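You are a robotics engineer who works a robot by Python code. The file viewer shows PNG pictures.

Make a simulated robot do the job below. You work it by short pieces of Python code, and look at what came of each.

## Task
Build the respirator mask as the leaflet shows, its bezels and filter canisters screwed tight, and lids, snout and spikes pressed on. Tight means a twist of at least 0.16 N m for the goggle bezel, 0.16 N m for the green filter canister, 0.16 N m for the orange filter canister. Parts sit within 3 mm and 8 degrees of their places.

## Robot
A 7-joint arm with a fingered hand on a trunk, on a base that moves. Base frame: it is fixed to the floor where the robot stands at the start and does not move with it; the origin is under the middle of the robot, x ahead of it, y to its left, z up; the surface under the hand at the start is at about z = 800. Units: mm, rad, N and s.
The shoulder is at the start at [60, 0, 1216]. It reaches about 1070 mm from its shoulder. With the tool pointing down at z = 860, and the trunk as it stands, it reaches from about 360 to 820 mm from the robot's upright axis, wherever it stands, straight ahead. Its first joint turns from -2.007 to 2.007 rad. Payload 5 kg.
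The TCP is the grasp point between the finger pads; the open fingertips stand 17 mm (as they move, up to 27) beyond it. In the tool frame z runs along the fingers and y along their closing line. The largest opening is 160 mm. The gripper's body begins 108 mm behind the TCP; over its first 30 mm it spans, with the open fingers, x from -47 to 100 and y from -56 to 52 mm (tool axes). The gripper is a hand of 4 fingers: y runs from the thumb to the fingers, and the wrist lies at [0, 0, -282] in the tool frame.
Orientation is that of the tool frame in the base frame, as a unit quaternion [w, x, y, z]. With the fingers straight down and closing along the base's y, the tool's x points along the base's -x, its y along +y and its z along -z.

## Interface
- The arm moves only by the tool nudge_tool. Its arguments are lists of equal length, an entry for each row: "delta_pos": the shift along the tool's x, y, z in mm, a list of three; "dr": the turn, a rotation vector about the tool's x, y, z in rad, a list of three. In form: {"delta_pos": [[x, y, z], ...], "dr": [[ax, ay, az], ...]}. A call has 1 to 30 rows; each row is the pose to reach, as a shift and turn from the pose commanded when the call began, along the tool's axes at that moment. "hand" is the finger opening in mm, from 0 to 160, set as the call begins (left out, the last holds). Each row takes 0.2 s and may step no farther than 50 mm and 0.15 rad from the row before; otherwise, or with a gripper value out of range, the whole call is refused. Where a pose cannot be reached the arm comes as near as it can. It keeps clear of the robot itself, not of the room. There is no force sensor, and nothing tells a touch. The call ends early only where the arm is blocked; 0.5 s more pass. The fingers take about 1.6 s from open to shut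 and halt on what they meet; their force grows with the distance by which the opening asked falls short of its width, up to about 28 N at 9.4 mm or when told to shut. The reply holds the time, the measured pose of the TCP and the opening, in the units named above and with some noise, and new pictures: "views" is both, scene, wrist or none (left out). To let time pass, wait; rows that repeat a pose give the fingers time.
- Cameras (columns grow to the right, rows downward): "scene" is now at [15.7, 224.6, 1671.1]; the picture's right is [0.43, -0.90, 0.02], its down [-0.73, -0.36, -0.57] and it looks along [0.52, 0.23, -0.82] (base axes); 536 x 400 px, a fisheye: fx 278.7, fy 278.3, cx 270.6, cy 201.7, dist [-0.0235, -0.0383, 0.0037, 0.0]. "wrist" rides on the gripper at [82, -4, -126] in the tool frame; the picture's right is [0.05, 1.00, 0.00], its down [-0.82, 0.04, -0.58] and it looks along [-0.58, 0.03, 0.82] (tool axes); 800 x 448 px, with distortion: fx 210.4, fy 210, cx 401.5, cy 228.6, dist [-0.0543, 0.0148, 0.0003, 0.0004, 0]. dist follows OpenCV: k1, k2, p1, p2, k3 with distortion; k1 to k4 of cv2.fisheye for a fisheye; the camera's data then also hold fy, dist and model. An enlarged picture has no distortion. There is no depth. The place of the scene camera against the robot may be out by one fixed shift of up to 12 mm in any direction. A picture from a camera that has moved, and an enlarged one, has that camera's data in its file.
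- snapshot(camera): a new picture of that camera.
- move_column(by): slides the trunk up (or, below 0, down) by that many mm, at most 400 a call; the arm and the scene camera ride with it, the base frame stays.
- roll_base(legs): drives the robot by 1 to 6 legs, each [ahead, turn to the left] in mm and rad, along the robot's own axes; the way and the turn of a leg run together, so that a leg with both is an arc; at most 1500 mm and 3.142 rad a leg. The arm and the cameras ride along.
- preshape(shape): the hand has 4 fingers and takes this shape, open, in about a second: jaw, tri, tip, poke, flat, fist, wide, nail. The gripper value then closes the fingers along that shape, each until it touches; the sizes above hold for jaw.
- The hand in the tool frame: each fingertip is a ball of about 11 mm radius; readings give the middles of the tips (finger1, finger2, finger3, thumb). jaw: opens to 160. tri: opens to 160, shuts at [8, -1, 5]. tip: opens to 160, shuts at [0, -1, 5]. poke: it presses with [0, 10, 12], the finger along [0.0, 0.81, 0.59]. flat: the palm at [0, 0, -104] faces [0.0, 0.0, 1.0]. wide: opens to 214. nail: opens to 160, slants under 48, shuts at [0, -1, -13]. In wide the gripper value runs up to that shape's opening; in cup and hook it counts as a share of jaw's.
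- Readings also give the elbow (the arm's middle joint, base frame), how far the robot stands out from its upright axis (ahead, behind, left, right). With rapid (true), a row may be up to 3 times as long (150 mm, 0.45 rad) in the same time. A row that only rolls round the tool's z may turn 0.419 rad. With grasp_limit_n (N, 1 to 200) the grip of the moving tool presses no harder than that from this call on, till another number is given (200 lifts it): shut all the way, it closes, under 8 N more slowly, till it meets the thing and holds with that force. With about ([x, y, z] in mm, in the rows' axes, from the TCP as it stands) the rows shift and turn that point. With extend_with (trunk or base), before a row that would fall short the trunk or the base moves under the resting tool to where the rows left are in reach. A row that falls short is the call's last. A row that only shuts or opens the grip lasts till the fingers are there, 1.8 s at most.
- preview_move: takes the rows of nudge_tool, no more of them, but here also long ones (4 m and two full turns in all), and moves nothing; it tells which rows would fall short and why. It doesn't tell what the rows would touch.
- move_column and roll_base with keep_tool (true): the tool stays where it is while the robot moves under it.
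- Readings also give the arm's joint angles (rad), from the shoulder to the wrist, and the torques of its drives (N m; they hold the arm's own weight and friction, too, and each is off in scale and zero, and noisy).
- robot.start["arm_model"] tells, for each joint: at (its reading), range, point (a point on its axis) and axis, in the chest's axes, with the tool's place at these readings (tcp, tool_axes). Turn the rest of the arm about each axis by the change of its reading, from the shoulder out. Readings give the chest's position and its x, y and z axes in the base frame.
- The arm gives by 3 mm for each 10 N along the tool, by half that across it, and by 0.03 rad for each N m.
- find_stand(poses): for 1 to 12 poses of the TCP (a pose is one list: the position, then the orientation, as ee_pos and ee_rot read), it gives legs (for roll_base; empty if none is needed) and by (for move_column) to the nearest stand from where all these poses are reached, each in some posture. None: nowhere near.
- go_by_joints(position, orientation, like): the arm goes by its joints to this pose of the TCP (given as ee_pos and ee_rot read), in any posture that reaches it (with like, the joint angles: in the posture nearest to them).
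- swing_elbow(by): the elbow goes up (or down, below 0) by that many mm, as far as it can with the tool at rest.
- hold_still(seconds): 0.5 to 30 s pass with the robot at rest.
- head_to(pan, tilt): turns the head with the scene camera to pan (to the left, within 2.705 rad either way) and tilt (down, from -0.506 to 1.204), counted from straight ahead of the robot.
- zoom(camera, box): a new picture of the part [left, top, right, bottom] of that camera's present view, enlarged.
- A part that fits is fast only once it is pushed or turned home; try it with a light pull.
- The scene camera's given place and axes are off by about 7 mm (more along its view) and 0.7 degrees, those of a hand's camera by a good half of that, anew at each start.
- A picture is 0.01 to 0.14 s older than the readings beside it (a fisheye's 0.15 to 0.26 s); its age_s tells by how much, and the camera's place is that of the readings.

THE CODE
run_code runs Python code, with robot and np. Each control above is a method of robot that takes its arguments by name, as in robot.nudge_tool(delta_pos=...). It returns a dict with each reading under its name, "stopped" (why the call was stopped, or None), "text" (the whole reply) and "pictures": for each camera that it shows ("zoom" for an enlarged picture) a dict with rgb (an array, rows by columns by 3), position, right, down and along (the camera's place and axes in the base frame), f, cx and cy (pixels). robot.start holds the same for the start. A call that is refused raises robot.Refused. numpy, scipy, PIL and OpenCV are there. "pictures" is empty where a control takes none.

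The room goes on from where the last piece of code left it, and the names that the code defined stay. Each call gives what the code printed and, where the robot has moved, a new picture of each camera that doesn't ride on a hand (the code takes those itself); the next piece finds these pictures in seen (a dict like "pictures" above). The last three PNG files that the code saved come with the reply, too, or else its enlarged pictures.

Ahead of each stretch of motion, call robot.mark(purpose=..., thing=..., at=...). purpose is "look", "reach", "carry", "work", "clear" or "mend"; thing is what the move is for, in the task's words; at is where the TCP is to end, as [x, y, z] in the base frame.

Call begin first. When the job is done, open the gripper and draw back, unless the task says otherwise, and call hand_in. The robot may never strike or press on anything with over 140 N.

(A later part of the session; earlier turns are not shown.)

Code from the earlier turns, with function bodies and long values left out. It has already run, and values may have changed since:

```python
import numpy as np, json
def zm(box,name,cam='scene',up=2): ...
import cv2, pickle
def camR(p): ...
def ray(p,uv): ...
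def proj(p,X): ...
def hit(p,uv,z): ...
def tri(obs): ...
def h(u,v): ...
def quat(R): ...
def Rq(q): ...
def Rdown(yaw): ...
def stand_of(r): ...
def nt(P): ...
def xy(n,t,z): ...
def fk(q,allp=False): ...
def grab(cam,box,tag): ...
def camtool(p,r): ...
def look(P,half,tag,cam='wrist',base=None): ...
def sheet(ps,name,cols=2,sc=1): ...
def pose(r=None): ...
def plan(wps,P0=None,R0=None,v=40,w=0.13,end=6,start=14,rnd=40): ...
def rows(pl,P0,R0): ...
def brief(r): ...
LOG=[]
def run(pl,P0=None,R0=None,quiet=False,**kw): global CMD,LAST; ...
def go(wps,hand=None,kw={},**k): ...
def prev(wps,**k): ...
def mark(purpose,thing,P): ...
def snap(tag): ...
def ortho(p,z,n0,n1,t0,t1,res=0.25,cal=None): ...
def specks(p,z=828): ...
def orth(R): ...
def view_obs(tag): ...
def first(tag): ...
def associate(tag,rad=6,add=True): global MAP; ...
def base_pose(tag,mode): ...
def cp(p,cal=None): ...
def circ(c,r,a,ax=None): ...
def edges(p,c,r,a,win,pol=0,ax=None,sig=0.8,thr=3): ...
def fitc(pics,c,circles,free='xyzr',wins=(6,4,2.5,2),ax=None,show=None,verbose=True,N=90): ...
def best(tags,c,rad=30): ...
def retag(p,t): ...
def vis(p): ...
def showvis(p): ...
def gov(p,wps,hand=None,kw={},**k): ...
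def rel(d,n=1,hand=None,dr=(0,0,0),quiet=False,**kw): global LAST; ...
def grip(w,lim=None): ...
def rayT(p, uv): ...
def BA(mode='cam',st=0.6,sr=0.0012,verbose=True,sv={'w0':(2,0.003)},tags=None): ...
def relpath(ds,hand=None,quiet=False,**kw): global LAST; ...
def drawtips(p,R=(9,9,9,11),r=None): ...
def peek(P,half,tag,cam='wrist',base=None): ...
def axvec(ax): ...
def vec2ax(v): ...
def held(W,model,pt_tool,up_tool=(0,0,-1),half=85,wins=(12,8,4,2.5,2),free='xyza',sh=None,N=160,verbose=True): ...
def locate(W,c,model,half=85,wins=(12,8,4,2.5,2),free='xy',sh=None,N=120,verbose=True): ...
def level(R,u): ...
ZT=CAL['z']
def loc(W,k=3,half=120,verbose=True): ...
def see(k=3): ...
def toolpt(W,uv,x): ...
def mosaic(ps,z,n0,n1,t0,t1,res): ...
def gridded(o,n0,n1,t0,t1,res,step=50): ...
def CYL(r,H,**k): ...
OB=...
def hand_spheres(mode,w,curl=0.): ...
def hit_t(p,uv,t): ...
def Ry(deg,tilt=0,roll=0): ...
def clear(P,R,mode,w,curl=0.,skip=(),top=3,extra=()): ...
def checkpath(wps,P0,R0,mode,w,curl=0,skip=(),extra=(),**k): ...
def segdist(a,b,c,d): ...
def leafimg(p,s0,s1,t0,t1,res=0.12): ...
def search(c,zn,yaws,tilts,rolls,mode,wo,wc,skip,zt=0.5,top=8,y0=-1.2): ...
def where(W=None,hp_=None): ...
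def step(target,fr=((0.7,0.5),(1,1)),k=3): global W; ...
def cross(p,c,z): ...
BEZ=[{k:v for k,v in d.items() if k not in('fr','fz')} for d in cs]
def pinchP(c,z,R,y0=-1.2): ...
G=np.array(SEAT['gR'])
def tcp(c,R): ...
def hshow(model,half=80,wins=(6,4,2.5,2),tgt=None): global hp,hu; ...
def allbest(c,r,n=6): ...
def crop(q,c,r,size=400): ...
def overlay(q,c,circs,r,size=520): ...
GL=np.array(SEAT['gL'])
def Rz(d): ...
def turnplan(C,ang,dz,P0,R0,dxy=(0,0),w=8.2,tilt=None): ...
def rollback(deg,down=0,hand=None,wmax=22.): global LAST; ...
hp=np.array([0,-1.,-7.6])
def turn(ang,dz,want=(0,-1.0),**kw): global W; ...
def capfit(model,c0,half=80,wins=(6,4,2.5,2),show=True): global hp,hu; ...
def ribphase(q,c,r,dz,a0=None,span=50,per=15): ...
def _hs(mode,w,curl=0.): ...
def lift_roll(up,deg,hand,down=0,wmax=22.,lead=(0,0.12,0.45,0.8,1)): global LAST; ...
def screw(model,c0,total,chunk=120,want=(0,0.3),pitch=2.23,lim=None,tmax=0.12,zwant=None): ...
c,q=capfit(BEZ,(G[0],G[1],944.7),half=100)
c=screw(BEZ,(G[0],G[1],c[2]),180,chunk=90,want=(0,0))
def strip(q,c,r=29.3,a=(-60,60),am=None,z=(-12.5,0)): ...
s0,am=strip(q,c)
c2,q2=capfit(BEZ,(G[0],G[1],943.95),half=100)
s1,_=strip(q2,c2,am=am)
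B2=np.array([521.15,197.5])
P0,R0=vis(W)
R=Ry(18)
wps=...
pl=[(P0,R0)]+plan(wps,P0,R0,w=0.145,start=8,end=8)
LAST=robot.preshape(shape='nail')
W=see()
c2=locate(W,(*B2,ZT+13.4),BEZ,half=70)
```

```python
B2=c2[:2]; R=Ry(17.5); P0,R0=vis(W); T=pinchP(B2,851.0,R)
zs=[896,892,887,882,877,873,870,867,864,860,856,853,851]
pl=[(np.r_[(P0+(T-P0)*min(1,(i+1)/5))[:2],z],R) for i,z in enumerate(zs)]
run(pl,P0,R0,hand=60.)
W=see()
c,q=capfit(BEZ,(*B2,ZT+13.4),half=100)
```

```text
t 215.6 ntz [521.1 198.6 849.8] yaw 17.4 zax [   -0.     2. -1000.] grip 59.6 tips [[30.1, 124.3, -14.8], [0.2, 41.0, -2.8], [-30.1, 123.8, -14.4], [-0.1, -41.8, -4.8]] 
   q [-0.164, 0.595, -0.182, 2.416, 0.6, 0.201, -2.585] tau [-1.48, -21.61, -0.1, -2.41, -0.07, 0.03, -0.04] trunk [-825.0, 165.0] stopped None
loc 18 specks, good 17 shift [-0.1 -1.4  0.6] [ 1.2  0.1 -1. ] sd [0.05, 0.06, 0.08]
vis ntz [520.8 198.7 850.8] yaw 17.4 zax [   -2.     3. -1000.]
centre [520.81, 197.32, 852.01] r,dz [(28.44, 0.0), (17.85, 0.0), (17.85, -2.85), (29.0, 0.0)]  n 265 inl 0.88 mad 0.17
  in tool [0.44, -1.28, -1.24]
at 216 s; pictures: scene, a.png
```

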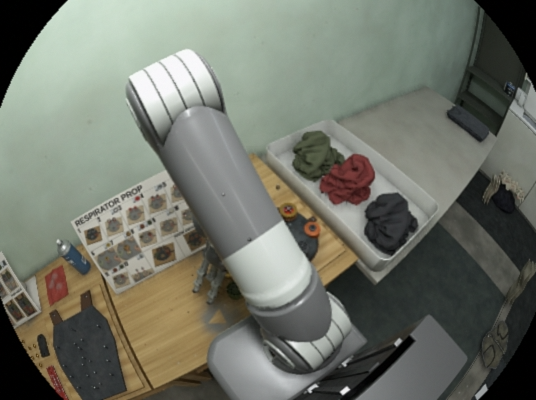

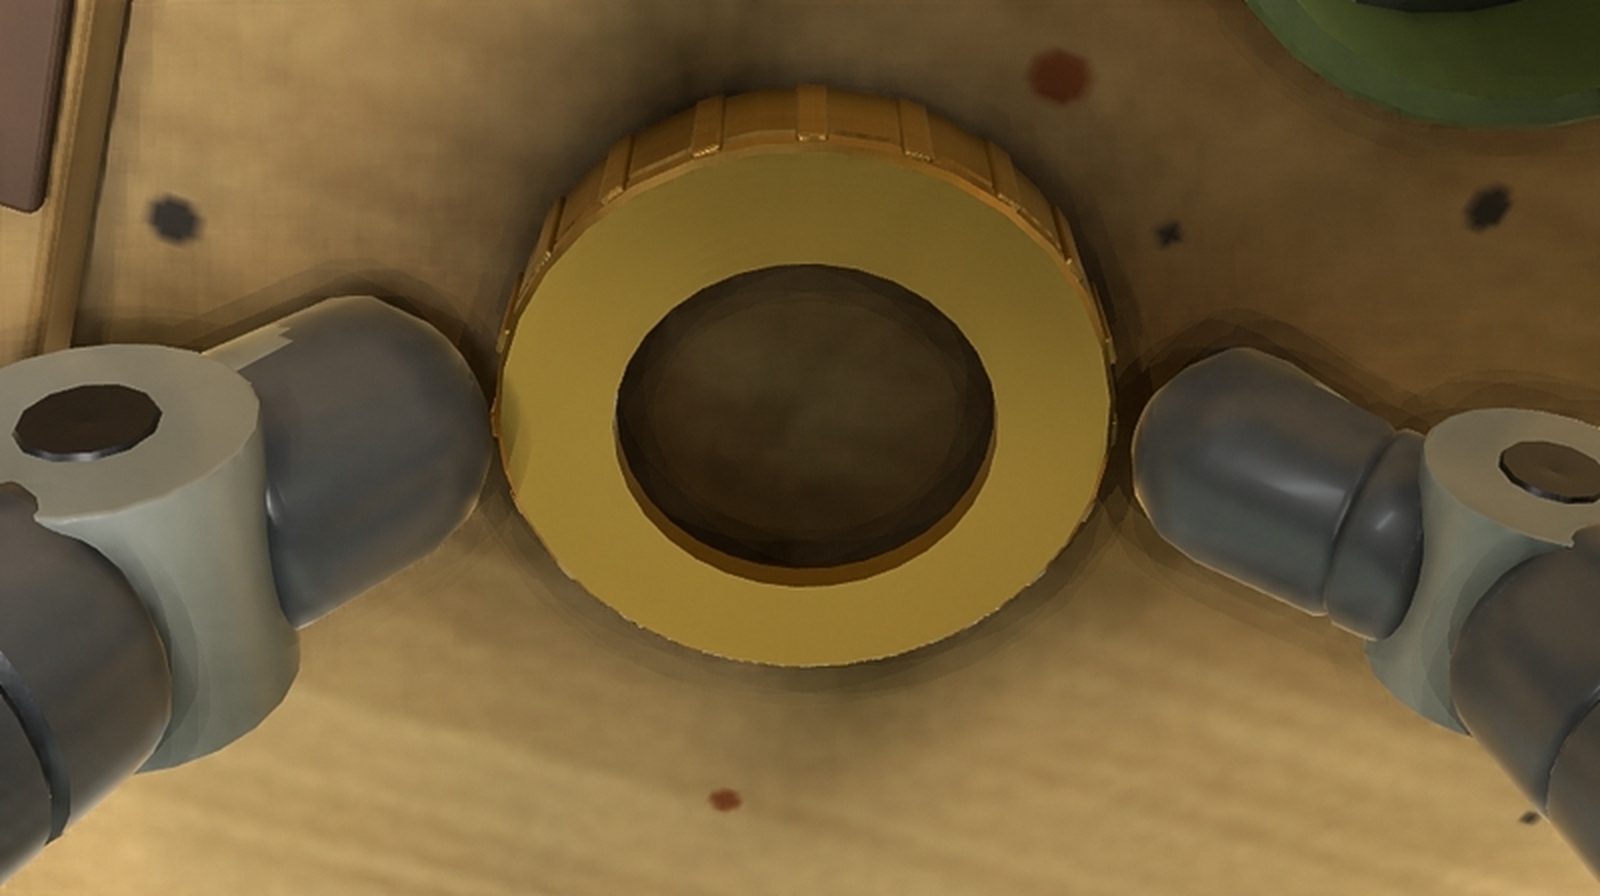

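```python
grip(0,7)
mark('carry','goggle bezel',xy(GL[0],GL[1],943))
relpath([(0,0,z) for z in (1.5,3,4.5,6.5,10,16,24)])
W=see()
hp=np.array([0.3,-1.,-6.]); hu=np.array([0,0,-1.])
hshow(BEZ,wins=(12,8,4,2.5,2))
OB.pop('bez2',None)
P0,R0=vis(W)
for y in (50,58,65,75):
    Rg=level(Ry(y),hu)
    wps=[(xy(522,196,925),Ry(22)),(xy(528,160,985),Ry(32)),(tcp((GL[0],GL[1]+10,994),Rg),Rg),(tcp((GL[0],GL[1],965),Rg),Rg)]
    print(y); prev(wps)
ex=[('bez',hp+np.array([20*np.cos(a),20*np.sin(a),5]),9.5) for a in np.linspace(0,6.28,9)]
checkpath(wps,P0,R0,'nail',52,1,extra=ex)
for yaw in (75,60,45,20,0,-20,-90,-110,-120,-125,-130,-135):
    print(yaw,clear(tcp((GL[0],GL[1],948.5),Ry(yaw)),Ry(yaw),'nail',52,1,skip=('gL','gLb','gLx','gLy'),top=2))
```

```text
t 216.5 ntz [521.2 198.6 850. ] yaw 17.4 zax [   -0.     2. -1000.] grip 46.6 tips [[30.1, 124.3, -14.8], [0.2, 32.6, -11.2], [-30.1, 123.8, -14.4], [-0.7, -37.6, -13.4]] 
   q [-0.162, 0.595, -0.182, 2.416, 0.6, 0.202, -2.585] tau [-1.01, -22.16, -0.18, -2.23, -0.23, 0.2, -0.11] trunk [-825.0, 165.0] stopped None
t 218.5 ntz [522.2 199.2 872.4] yaw 17.4 zax [   -0.     2. -1000.] grip 45.1 tips [[30.0, 94.7, 5.1], [-0.1, 32.5, -11.0], [-30.3, 95.0, 4.2], [0.4, -38.1, -11.0]] 
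   q [-0.239, 0.532, -0.26, 2.428, 0.534, 0.276, -2.548] tau [-1.71, -20.8, -0.54, -3.01, -0.15, 0.17, -0.02] trunk [-825.0, 165.0] stopped None
loc 22 specks, good 22 shift [ 1.1 -0.2 -0.7] [1.3 0.1 2.1] sd [0.05, 0.05, 0.07]
vis ntz [521.7 199.6 873.8] yaw 17.5 zax [   -1.     3. -1000.]
centre [519.97, 196.73, 878.13] r,dz [(28.44, 0.0), (17.85, 0.0), (17.85, -2.85), (29.0, 0.0)] tilt deg [-1.2 -0.9] n 167 inl 0.82 mad 0.27
   in tool [2.48, -2.19, -4.31] up [0.025, -0.006, -1.0]
50
every row is in reach
fingertips at the last pose, as now bent (base frame): [[413.0, 187.0, 958.0], [483.0, 189.0, 974.0], [438.0, 242.0, 957.0], [546.0, 160.0, 974.0]]
58
every row is in reach
fingertips at the last pose, as now bent (base frame): [[412.0, 173.0, 958.0], [481.0, 185.0, 974.0], [429.0, 231.0, 957.0], [548.0, 165.0, 974.0]]
65
every row is in reach
fingertips at the last pose, as now bent (base frame): [[412.0, 161.0, 958.0], [479.0, 181.0, 974.0], [422.0, 220.0, 958.0], [548.0, 169.0, 974.0]]
75
every row is in reach
fingertips at the last pose, as now bent (base frame): [[416.0, 144.0, 958.0], [478.0, 175.0, 974.0], [415.0, 204.0, 958.0], [548.0, 176.0, 974.0]]
13 rows; least: [(12, [540.0, 30.0, 961.0], ('bez/gLx', 3.9)), (11, [540.0, 32.0, 966.0], ('bez/gLx', 9.4)), (10, [540.0, 35.0, 976.0], ('bez/gLx', 18.8))]
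75 [('spare/gnip', 11.1), ('spare/gboss', 15.4)]
60 [('spare/gnip', 8.0), ('sparenail/gnip', 13.0)]
45 [('spare/gnip', 8.3), ('spare/gboss', 15.4)]
20 [('thumb/gR', 9.5), ('thumb/gRx', 18.2)]
0 [('thumb/gR', 4.9), ('thumb/gRx', 9.4)]
-20 [('thumb/gR', 6.5), ('thumb/gRx', 13.1)]
-90 [('thumbnail/dome', 21.2), ('thumb/dome', 25.3)]
-110 [('spare/pRp', 22.4), ('thumbnail/dome', 23.9)]
-120 [('spare/pRp', 19.7), ('thumbnail/dome', 25.4)]
-125 [('spare/gR', 20.0), ('spare/pRp', 21.1)]
-130 [('spare/gR', 13.2), ('spare/gRb', 16.2)]
-135 [('spare/gR', 5.9), ('spare/gRb', 9.9)]
at 218 s; pictures: scene, a.png
```

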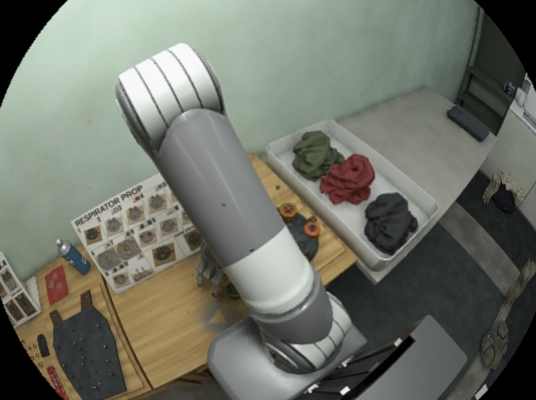

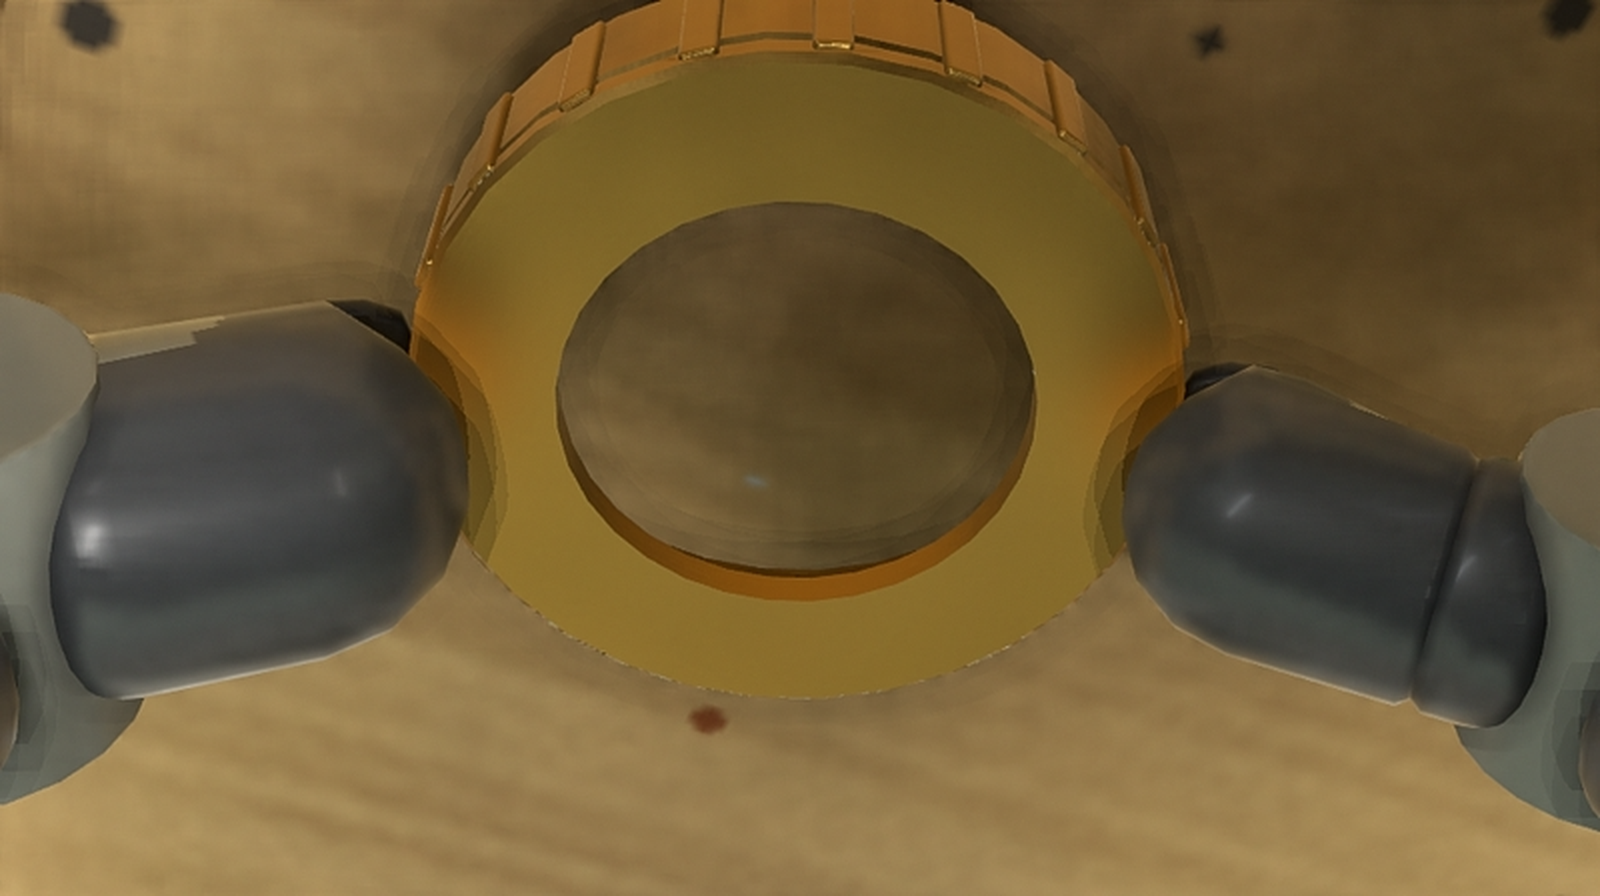

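```python
Rg=level(Ry(68),hu)
wps=[(xy(522,196,925),Ry(22)),(xy(528,160,985),Ry(34)),(tcp((GL[0],GL[1]+10,994),Rg),Rg),(tcp((GL[0],GL[1],966),Rg),Rg)]
gov(W,wps,v=30,start=10,end=4)
W=see()
hshow(BEZ,wins=(8,4,2.5,2),tgt=GL)
print(LAST['elbow'])
```

```text
t 222.4 ntz [540.1  29.5 964.8] yaw 67.8 zax [   -5.   -22. -1000.] grip 45.0 tips [[30.0, 94.7, 5.1], [-0.1, 32.5, -11.0], [-30.3, 95.0, 4.2], [0.4, -38.1, -11.0]] 
   q [1.005, 0.421, 0.644, 2.267, -0.682, 0.679, -2.929] tau [-1.56, -20.14, 4.31, -5.8, -0.07, -0.03, 0.01] trunk [-825.0, 165.0] stopped None
loc 41 specks, good 41 shift [ 0.2 -0.1  0.9] [0.9 0.3 0.2] sd [0.06, 0.06, 0.06]
vis ntz [539.3  30.  964.6] yaw 67.9 zax [   -4.   -24. -1000.]
centre [540.79, 28.4, 966.31] r,dz [(28.44, 0.0), (17.85, 0.0), (17.85, -2.85), (29.0, 0.0)] tilt deg [-0.3 -1.9] n 183 inl 0.65 mad 0.47
   in tool [0.93, -1.94, -1.7] up [0.057, -0.012, -0.998]
off [-1.1  1.5 25.6]
[268.9, 140.7, 1557.8]
at 222 s; pictures: scene, a.png
```

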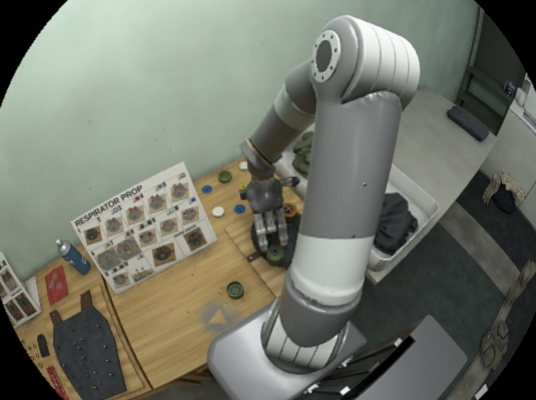

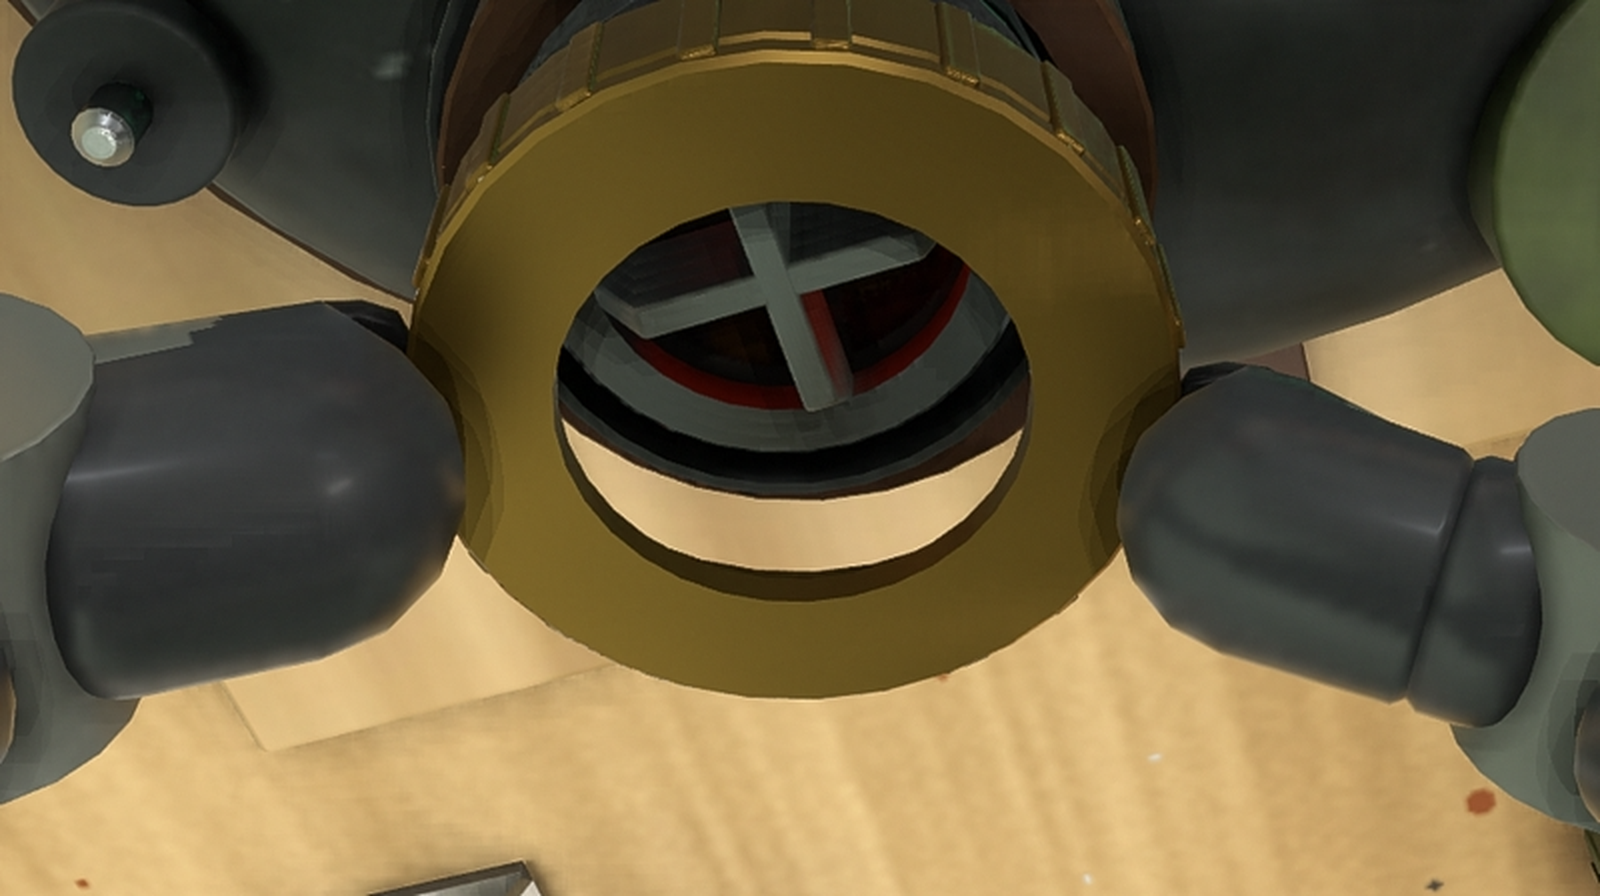

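```python
P,R=vis(W)
q=cp(peek(P+R@np.array([1.5,-2,-2.5]),85,W['tag'],base=W))
BEZ2=[dict(r=28.44,dz=0,arc='far',w=62),dict(r=17.85,dz=0,arc='near',w=88),dict(r=17.85,dz=-2.85,arc='far',w=60,thr=2),dict(r=17.85,dz=0,arc='far',w=60,thr=1.2),dict(r=29.0,dz=0,arc='near',w=60,thr=1.2)]
res=[]
for z0,x0 in ((-4.3,2.5),(-3,1.5),(-1.7,0.9),(-0.5,0)):
    sh=[]
    c,cs,ax=fitc([q],nt(P+R@np.array([x0,-2,z0])),BEZ2,free='xyza',ax=np.zeros(2),wins=(5,3,2,1.5,1.5),show=sh,N=200)
    print((R.T@(xy(*c)-P)).round(2),(R.T@axvec(ax)).round(3)); res+=sh
sheet(res,'a.png',2,1.5)
```

```text
centre [540.64, 27.62, 967.74] r,dz [(28.44, 0.0), (17.85, 0.0), (17.85, -2.85), (17.85, 0.0), (29.0, 0.0)] tilt deg [-0.4 -0.9] n 180 inl 0.88 mad 0.27
[ 1.8 -2.1 -3.1] [ 0. -0. -1.]
centre [540.64, 27.62, 967.74] r,dz [(28.44, 0.0), (17.85, 0.0), (17.85, -2.85), (17.85, 0.0), (29.0, 0.0)] tilt deg [-0.4 -0.9] n 180 inl 0.88 mad 0.27
[ 1.8 -2.1 -3.1] [ 0. -0. -1.]
centre [540.78, 28.15, 966.73] r,dz [(28.44, 0.0), (17.85, 0.0), (17.85, -2.85), (17.85, 0.0), (29.0, 0.0)] tilt deg [-0.4 -1.7] n 186 inl 0.80 mad 0.35
[ 1.2 -2.  -2.1] [ 0.1 -0.  -1. ]
centre [540.64, 27.62, 967.74] r,dz [(28.44, 0.0), (17.85, 0.0), (17.85, -2.85), (17.85, 0.0), (29.0, 0.0)] tilt deg [-0.4 -0.9] n 180 inl 0.88 mad 0.27
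[ 1.8 -2.1 -3.1] [ 0. -0. -1.]
at 222 s; pictures: a.png
```

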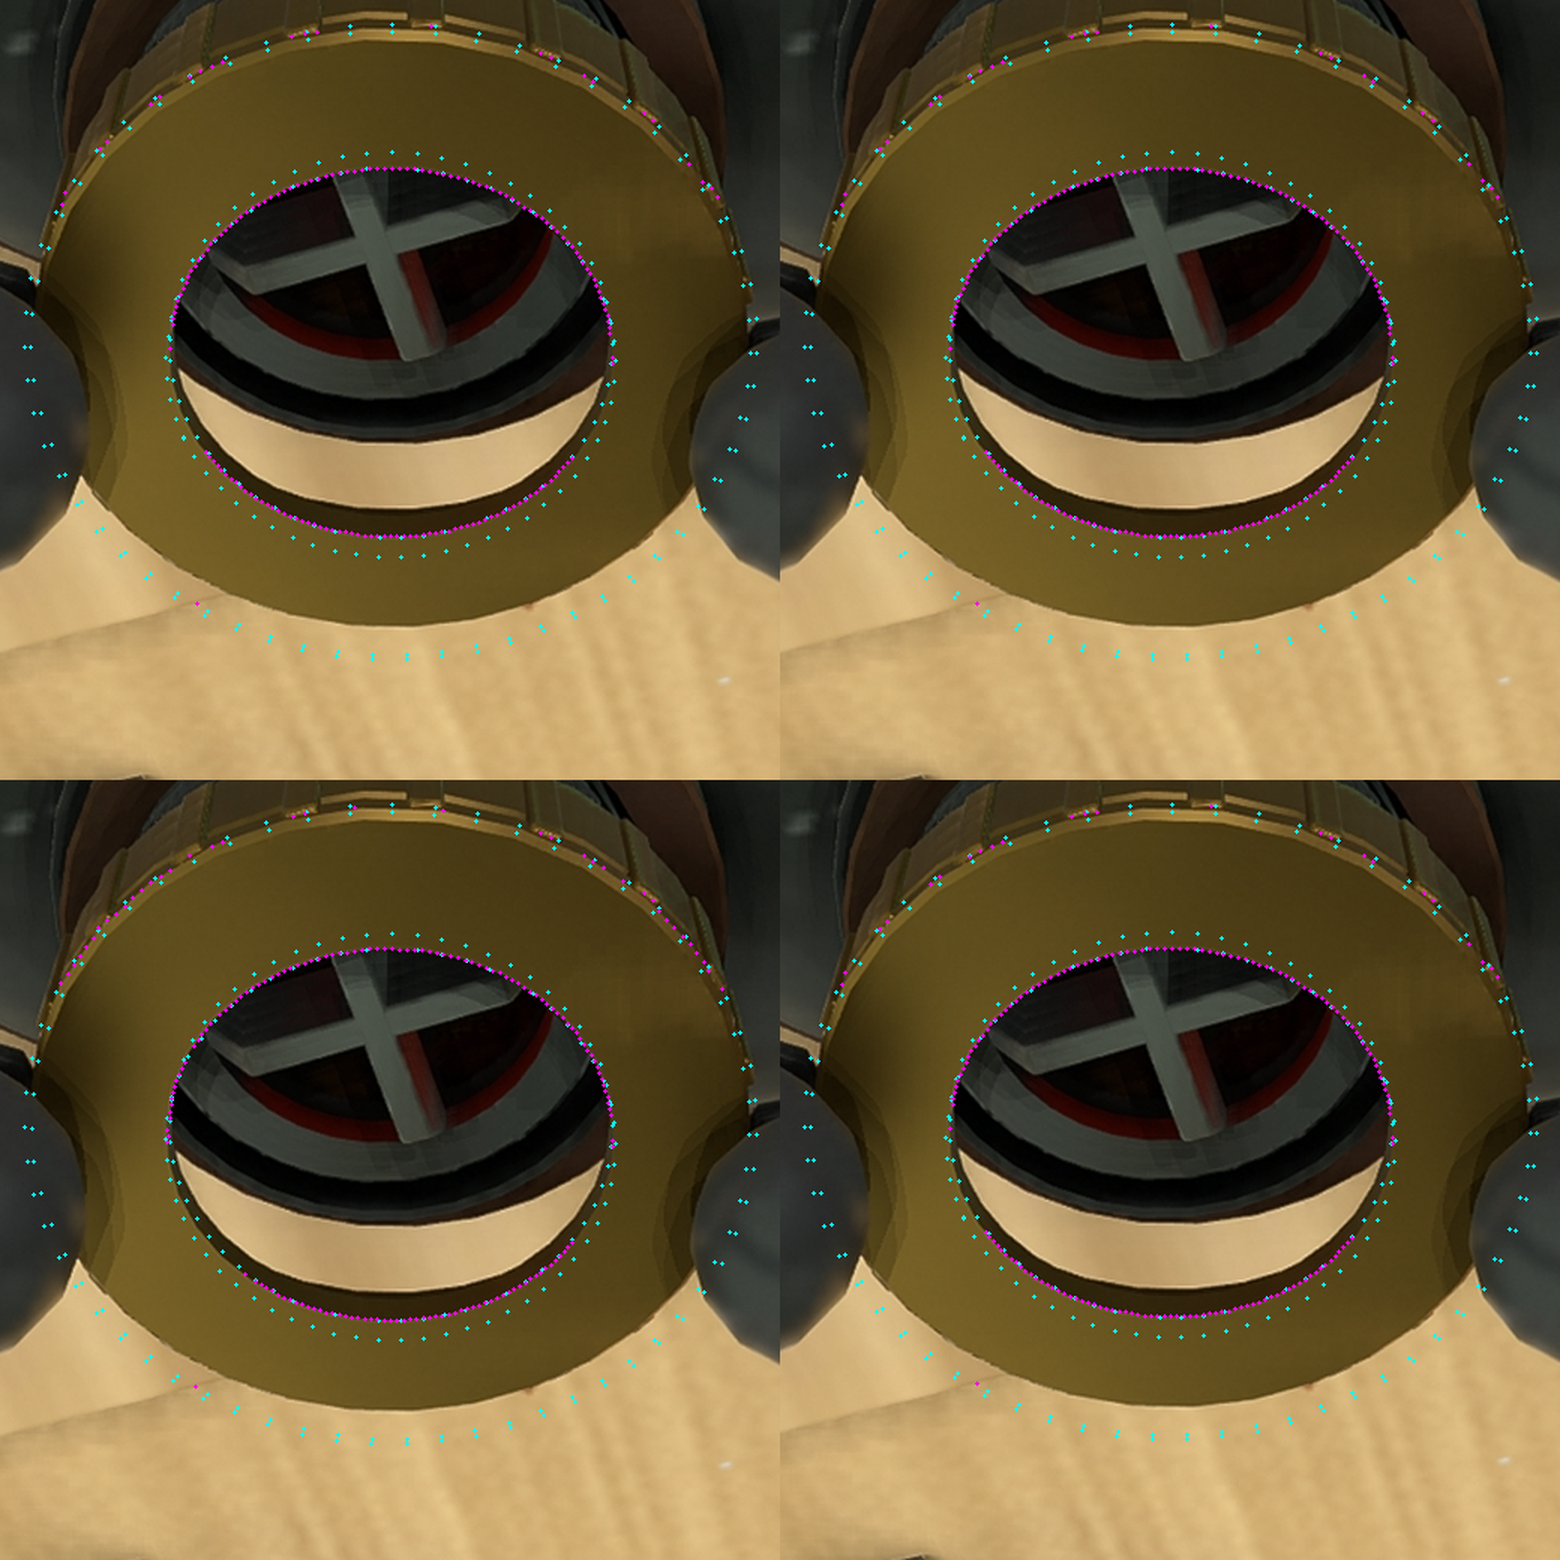

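```python
def bezfit(guess,show=None,half=85):
    P,R=vis(W); q=cp(peek(P+R@np.array(guess,float),half,W['tag'],base=W)); out=[]
    for tl in (-8,-4,0,4,8):
        for dz in (-2,0,2):
            g=np.array(guess)+np.array([-0.66,0,1])*dz; u=np.array([np.sin(np.radians(tl)),0,-np.cos(np.radians(tl))])
            try:
                c,cs,ax=fitc([q],nt(P+R@g),BEZ2,free='xyza',ax=vec2ax(R@u),wins=(7,4,2.5,2,1.5),N=200,verbose=False)
            except Exception as e: continue
            n=0
            for k in cs:
                v=nt(q['position'])-c; a0=np.arctan2(v[1],v[0]); a=np.linspace(0,2*np.pi,200,endpoint=False); da=np.abs((a-a0+np.pi)%(2*np.pi)-np.pi)
                a=a[da<np.radians(k['w'])] if k['arc']=='near' else a[da>np.pi-np.radians(k['w'])]
                cc=xy(*c)+k['dz']*axvec(ax); e=edges(q,cc,k['r'],a,1.5,0,ax,thr=k.get('thr',3))
                if len(e[0]): n+=(np.abs(((proj(q,circ(cc,k['r'],e[2],ax))-e[0])*e[1]).sum(1))<0.7).sum()
            out.append((n,c,ax))
    out.sort(key=lambda x:-x[0]); n,c,ax=out[0]
    c,cs,ax=fitc([q],c,BEZ2,free='xyza',ax=ax,wins=(1.5,),N=200,show=show)
    a,u=R.T@(xy(*c)-P),R.T@axvec(ax); print([int(o[0]) for o in out],'in tool',a.round(2).tolist(),u.round(3).tolist()); return a,u
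sh=[]; hp,hu=bezfit((2.2,-2,-2.5),sh); print(where()-GL)
sheet(sh,'a.png',1,1.8)
```

```text
centre [540.89, 28.31, 964.97] r,dz [(28.44, 0.0), (17.85, 0.0), (17.85, -2.85), (17.85, 0.0), (29.0, 0.0)] tilt deg [0.9 2.6] n 330 inl 0.95 mad 0.26
[302, 302, 302, 302, 302, 302, 302, 302, 302, 140, 136, 130, 128, 108, 107] in tool [0.95, -2.05, -0.36] [-0.024, -0.002, -1.0]
[-1.   1.4 24.3]
at 222 s; pictures: a.png
```

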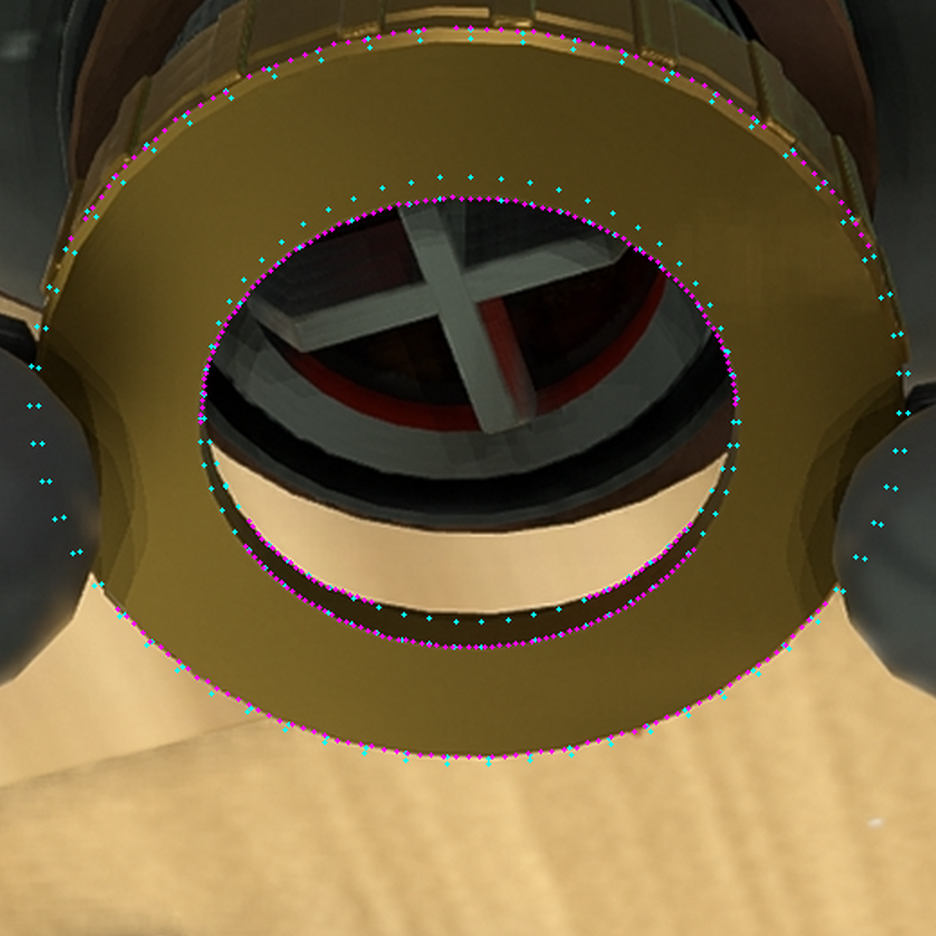

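```python
P0,R0=vis(W); Rg=level(R0,hu)
T=tcp((GL[0],GL[1],957),Rg)
gov(W,[(T,Rg)],v=4,start=4,end=3)
W=see(); hp,hu=bezfit(hp); print(where()-GL)
```

```text
t 223.4 ntz [540.9  26.6 955.5] yaw 67.8 zax [   12.    17. -1000.] grip 45.0 tips [[30.0, 94.7, 5.1], [-0.1, 32.5, -11.0], [-30.3, 95.0, 4.2], [0.4, -38.1, -11.0]] 
   q [1.117, 0.483, 0.735, 2.26, -0.731, 0.674, -2.918] tau [-1.02, -20.11, 5.17, -5.46, -0.06, -0.03, -0.09] trunk [-825.0, 165.0] stopped None
loc 34 specks, good 34 shift [ 0.3 -0.5 -0.7] [-1.8 -0.6 -1.1] sd [0.06, 0.07, 0.06]
vis ntz [540.8  26.9 955.3] yaw 67.9 zax [   13.    17. -1000.]
centre [542.4, 25.3, 955.59] r,dz [(28.44, 0.0), (17.85, 0.0), (17.85, -2.85), (17.85, 0.0), (29.0, 0.0)] tilt deg [-0.2  0.2] n 326 inl 0.95 mad 0.26
[297, 297, 297, 297, 297, 297, 297, 297, 297, 155, 154, 146, 134, 132, 132] in tool [0.91, -2.06, -0.29] [-0.023, -0.0, -1.0]
[ 0.6 -1.6 14.9]
at 223 s; pictures: scene, 716_zoom.png, 717_zoom.png, 718_zoom.png
```

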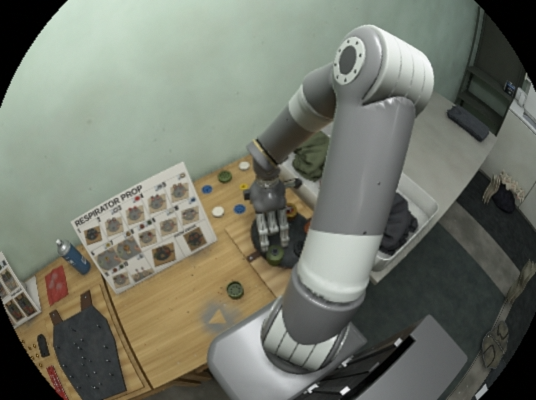

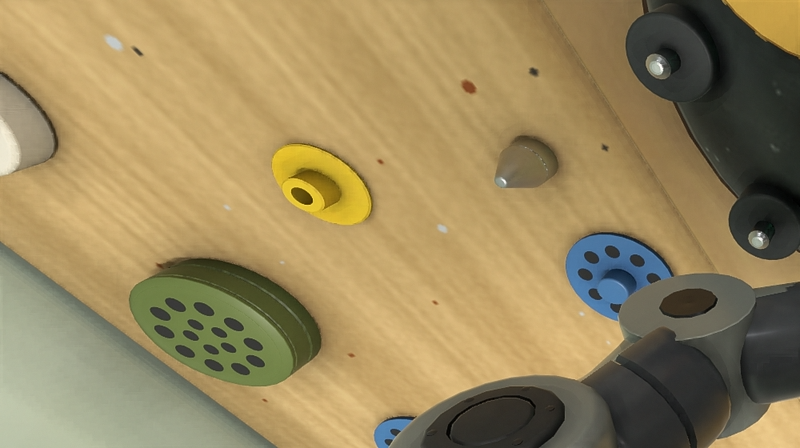

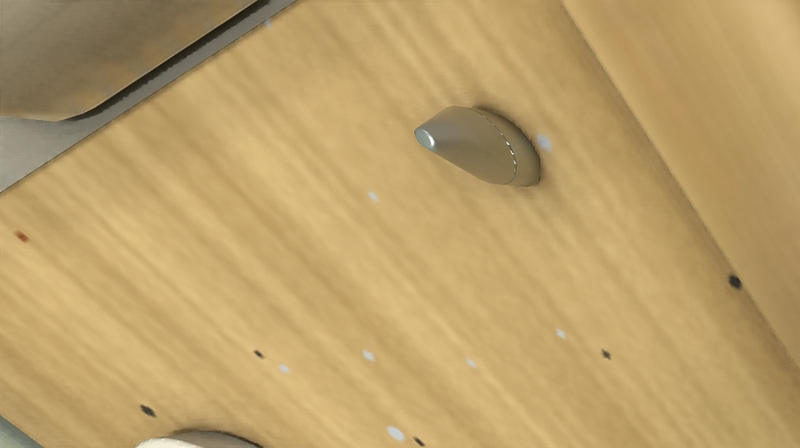

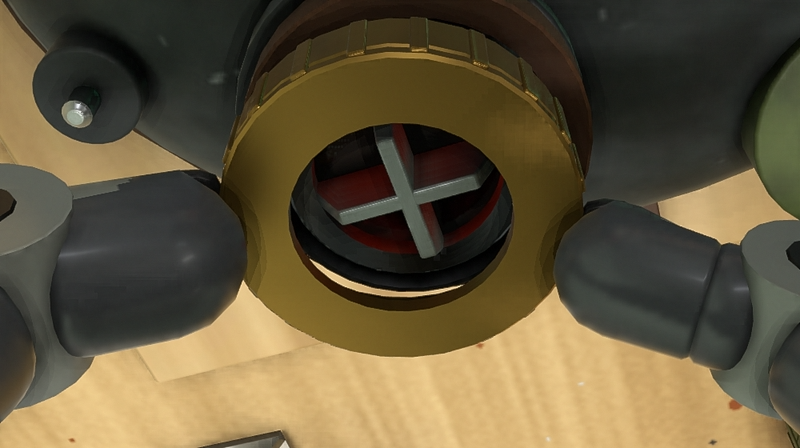

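```python
relpath([(-0.5,1.3,0),(-0.5,1.3,-1.5),(-0.5,1.3,-4),(-0.5,1.3,-6.3)])
W=see(); sh=[]; hp,hu=bezfit(hp,sh); print(where()-GL)
sheet(sh,'a.png',1,1.5)
```

```text
t 224.4 ntz [540.8  28.8 951. ] yaw 67.8 zax [   11.    19. -1000.] grip 44.7 tips [[30.0, 94.7, 5.1], [-0.1, 32.5, -11.0], [-30.0, 94.3, 4.6], [0.6, -37.0, -12.4]] 
   q [1.143, 0.511, 0.77, 2.264, -0.794, 0.675, -2.862] tau [-1.05, -19.06, 5.31, -5.67, -0.2, 0.03, -0.09] trunk [-825.0, 165.0] stopped None
loc 37 specks, good 37 shift [ 0.   1.2 -0.1] [-0.2  0.7 -0.4] sd [0.06, 0.06, 0.05]
vis ntz [540.   28.8 950. ] yaw 67.9 zax [   13.    18. -1000.]
centre [541.59, 26.9, 950.48] r,dz [(28.44, 0.0), (17.85, 0.0), (17.85, -2.85), (17.85, 0.0), (29.0, 0.0)] tilt deg [-0.1  0.2] n 359 inl 0.96 mad 0.26
[339, 339, 339, 339, 339, 339, 339, 339, 157, 157, 138, 138, 138, 137, 123] in tool [1.18, -2.18, -0.54] [-0.024, -0.003, -1.0]
[-0.3  0.   9.8]
at 224 s; pictures: scene, a.png
```

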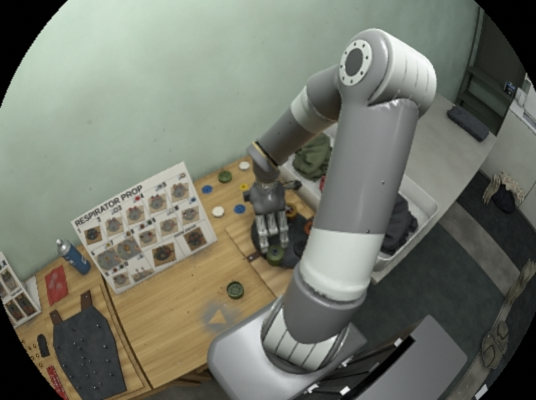

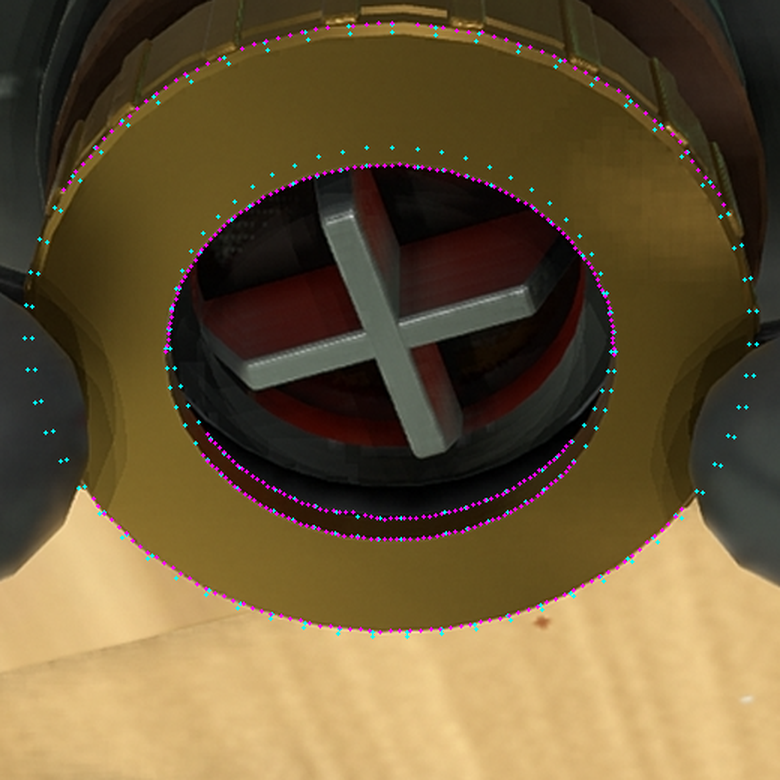

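```python
hp0=hp.copy()
turn(-100,1.3,want=hp0[:2]); c,q=capfit(BEZ2,(GL[0],GL[1],949.8))
if np.hypot(*(c[:2]-GL[:2]))<0.8 and not LAST['stopped']:
    turn(-102,0.6,want=hp0[:2]); c,q=capfit(BEZ2,(GL[0],GL[1],949.2))
```

```text
t 227.4 ntz [543.   27.2 949.2] yaw -31.9 zax [   15.   -11. -1000.] grip 45.1 tips [[30.0, 94.7, 5.1], [-0.1, 32.5, -11.0], [-30.0, 94.3, 4.6], [0.2, -38.2, -13.3]] 
   q [0.761, 0.41, 0.356, 2.267, -0.454, 0.565, -1.347] tau [-1.45, -20.37, 2.56, -5.08, 0.0, -0.2, -0.07] trunk [-825.0, 165.0] stopped None
loc 24 specks, good 24 shift [-0.5 -0.6 -0. ] [ 1.1 -0.2 -0.1] sd [0.11, 0.09, 0.09]
vis ntz [544.2  28.6 948.6] yaw -31.7 zax [   13.   -13. -1000.]
centre [541.86, 27.07, 949.87] r,dz [(28.44, 0.0), (17.85, 0.0), (17.85, -2.85), (17.85, 0.0), (29.0, 0.0)]  n 290 inl 0.90 mad 0.26
  in tool [1.15, -2.49, -1.26]
t 230.6 ntz [541.1  24.5 949.1] yaw -134.0 zax [  -12.   -18. -1000.] grip 45.1 tips [[30.0, 94.7, 5.1], [-0.1, 32.5, -11.0], [-30.0, 94.3, 4.6], [0.2, -38.2, -13.3]] 
   q [0.38, 0.401, -0.059, 2.25, -0.141, 0.576, 0.152] tau [-2.27, -19.34, 1.82, -5.2, 0.27, -0.14, -0.07] trunk [-825.0, 165.0] stopped None
loc 20 specks, good 20 shift [-1.3 -0.1  0.8] [-0.5 -0.7  2.5] sd [0.08, 0.09, 0.02]
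vis ntz [542.8  24.4 947.8] yaw -133.8 zax [  -13.   -15. -1000.]
centre [541.86, 26.88, 949.15] r,dz [(28.44, 0.0), (17.85, 0.0), (17.85, -2.85), (17.85, 0.0), (29.0, 0.0)]  n 288 inl 0.93 mad 0.27
  in tool [1.1, -2.38, -1.39]
at 231 s; pictures: scene, a.png
```

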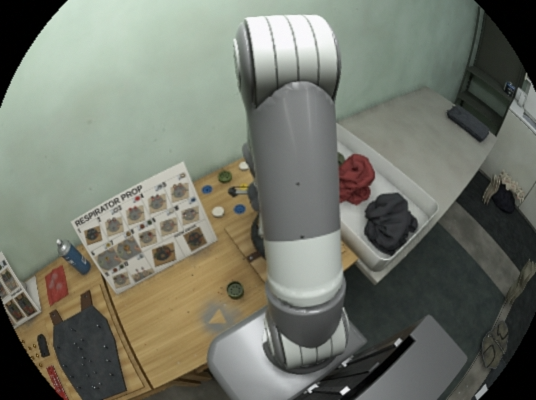

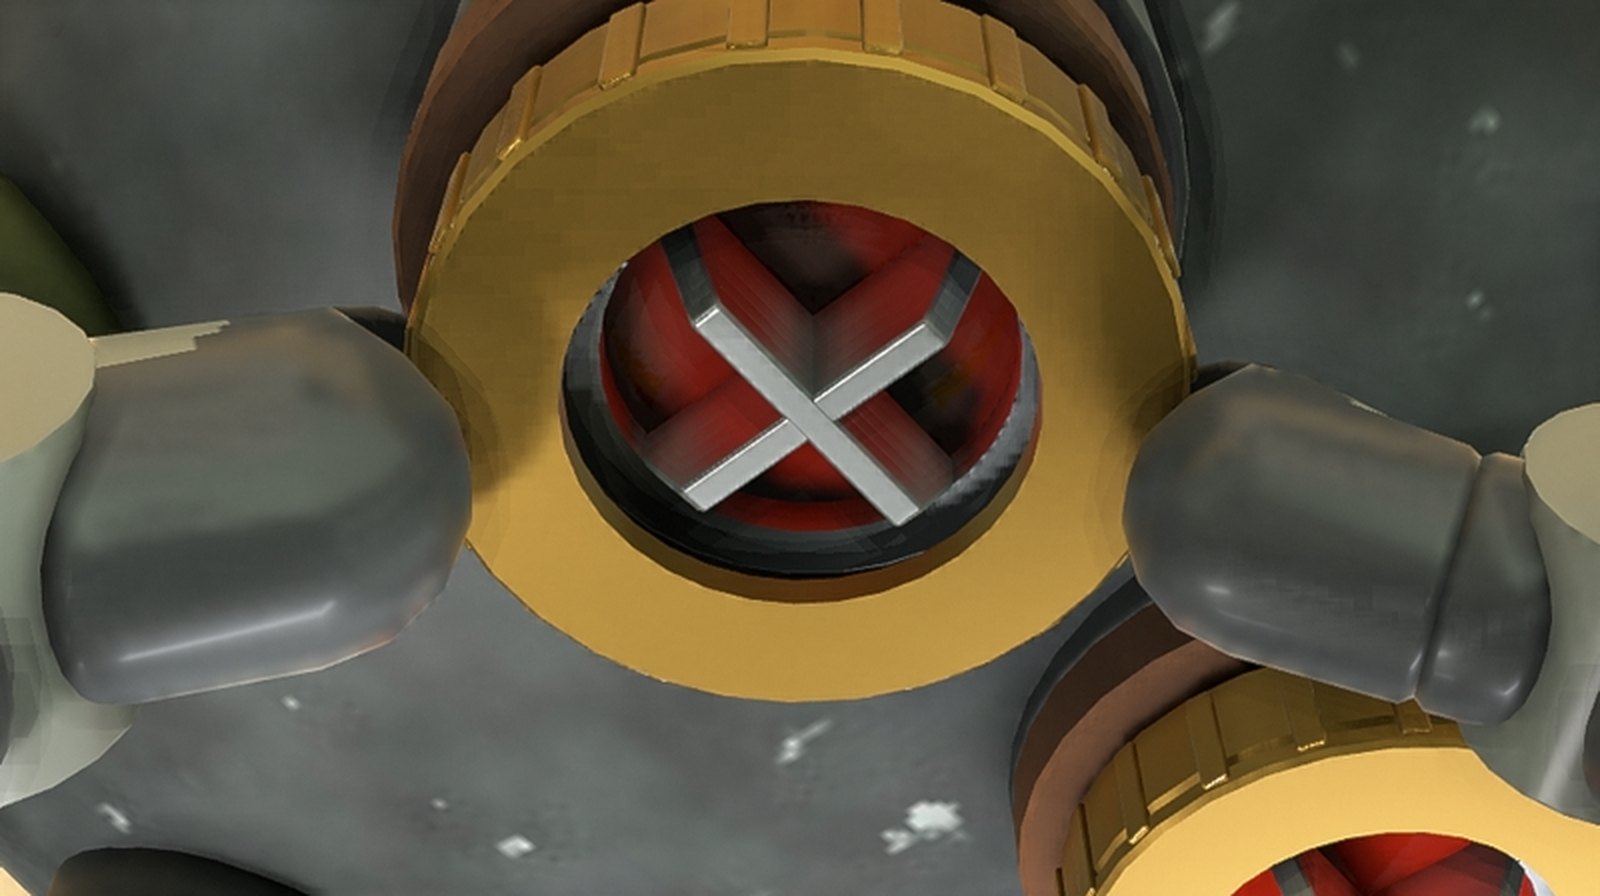

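```python
mark('reach','goggle bezel',pinchP(GL,950,Ry(66),0))
lift_roll(12,199,64)
LAST=robot.preshape(shape='jaw'); LOG.append(LAST); brief(LAST)
W=see()
c,q=capfit(BEZ2,(GL[0],GL[1],949.2))
look(xy(604,-16,905),70,W['tag'],base=W); look(xy(452,61.5,918),60,W['tag'],base=W)
for yaw in (66,30,0,-30,-90,-140,-160,-180,-200,-220,-270):
    R=Ry(yaw); print(yaw,clear(pinchP(GL,950.2,R,0),R,'jaw',55,1,skip=('gL','gLb','gLx','gLy'),top=2),clear(pinchP(GL,945.3,R,0),R,'jaw',55,1,skip=('gL','gLb','gLx','gLy'),top=2))
```

```text
17 rows
t 235.5 ntz [541.5  24.1 958.5] yaw 65.2 zax [  -13.   -15. -1000.] grip 63.6 tips [[30.0, 122.6, -12.5], [0.0, 42.3, -0.1], [-29.6, 125.3, -15.4], [0.1, -45.2, -1.5]] 
   q [1.056, 0.468, 0.691, 2.248, -0.747, 0.702, -2.852] tau [-0.87, -20.82, 5.02, -5.88, -0.06, 0.09, -0.02] trunk [-825.0, 165.0] stopped None
t 236.4 ntz [541.4  24.  958.9] yaw 64.8 zax [  -11.   -14. -1000.] grip 159.2 tips [[30.5, 89.7, 8.5], [0.8, 86.5, 6.4], [-30.1, 91.9, 5.7], [0.2, -91.2, 5.0]] 
   q [1.056, 0.466, 0.691, 2.248, -0.745, 0.702, -2.85] tau [-0.97, -20.39, 4.97, -5.8, -0.09, 0.09, -0.06] trunk [-825.0, 165.0] stopped None
loc 39 specks, good 39 shift [ 0.8  1.6 -1.2] [-1.2 -0.7  0.9] sd [0.06, 0.07, 0.06]
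vis ntz [541.6  23.9 959. ] yaw 64.9 zax [  -11.   -16. -1000.]
centre [541.64, 27.05, 949.23] r,dz [(28.44, 0.0), (17.85, 0.0), (17.85, -2.85), (17.85, 0.0), (29.0, 0.0)]  n 289 inl 0.92 mad 0.27
  in tool [-3.09, 1.25, 9.69]
66 [('sidenail/dome', 11.9), ('side/dome', 15.4)] [('sidenail/dome', 7.1), ('side/dome', 10.6)]
30 [('thumb/gR', 14.1), ('thumb/gRb', 17.7)] [('thumb/gR', 12.7), ('sidenail/dome', 13.3)]
0 [('thumb/gR', 4.3), ('thumbnail/gRb', 5.9)] [('thumb/gR', 2.3), ('thumbnail/gRb', 3.3)]
-30 [('thumbnail/dome', 11.7), ('thumb/gR', 12.3)] [('thumbnail/dome', 6.8), ('thumb/dome', 9.8)]
-90 [('thumbnail/dome', 16.2), ('thumb/dome', 18.2)] [('thumbnail/dome', 11.5), ('thumb/dome', 13.5)]
-140 [('side/gR', 2.3), ('sidenail/gRb', 8.6)] [('side/gR', 0.4), ('side/gRb', 6.4)]
-160 [('side/gR', 7.0), ('finger/gR', 9.8)] [('side/gR', 3.6), ('sidenail/dome', 5.8)]
-180 [('finger/gR', 4.8), ('sidenail/dome', 10.2)] [('finger/gR', 1.9), ('sidenail/dome', 5.3)]
-200 [('side/gR', 8.2), ('finger/gR', 8.4)] [('side/gR', 5.0), ('finger/gR', 5.6)]
-220 [('side/gR', 2.5), ('sidenail/gRb', 8.9)] [('side/gR', 0.4), ('fingernail/dome', 5.6)]
-270 [('sidenail/dome', 10.3), ('side/dome', 14.2)] [('sidenail/dome', 5.4), ('side/dome', 9.3)]
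at 236 s; pictures: scene, a.png
```

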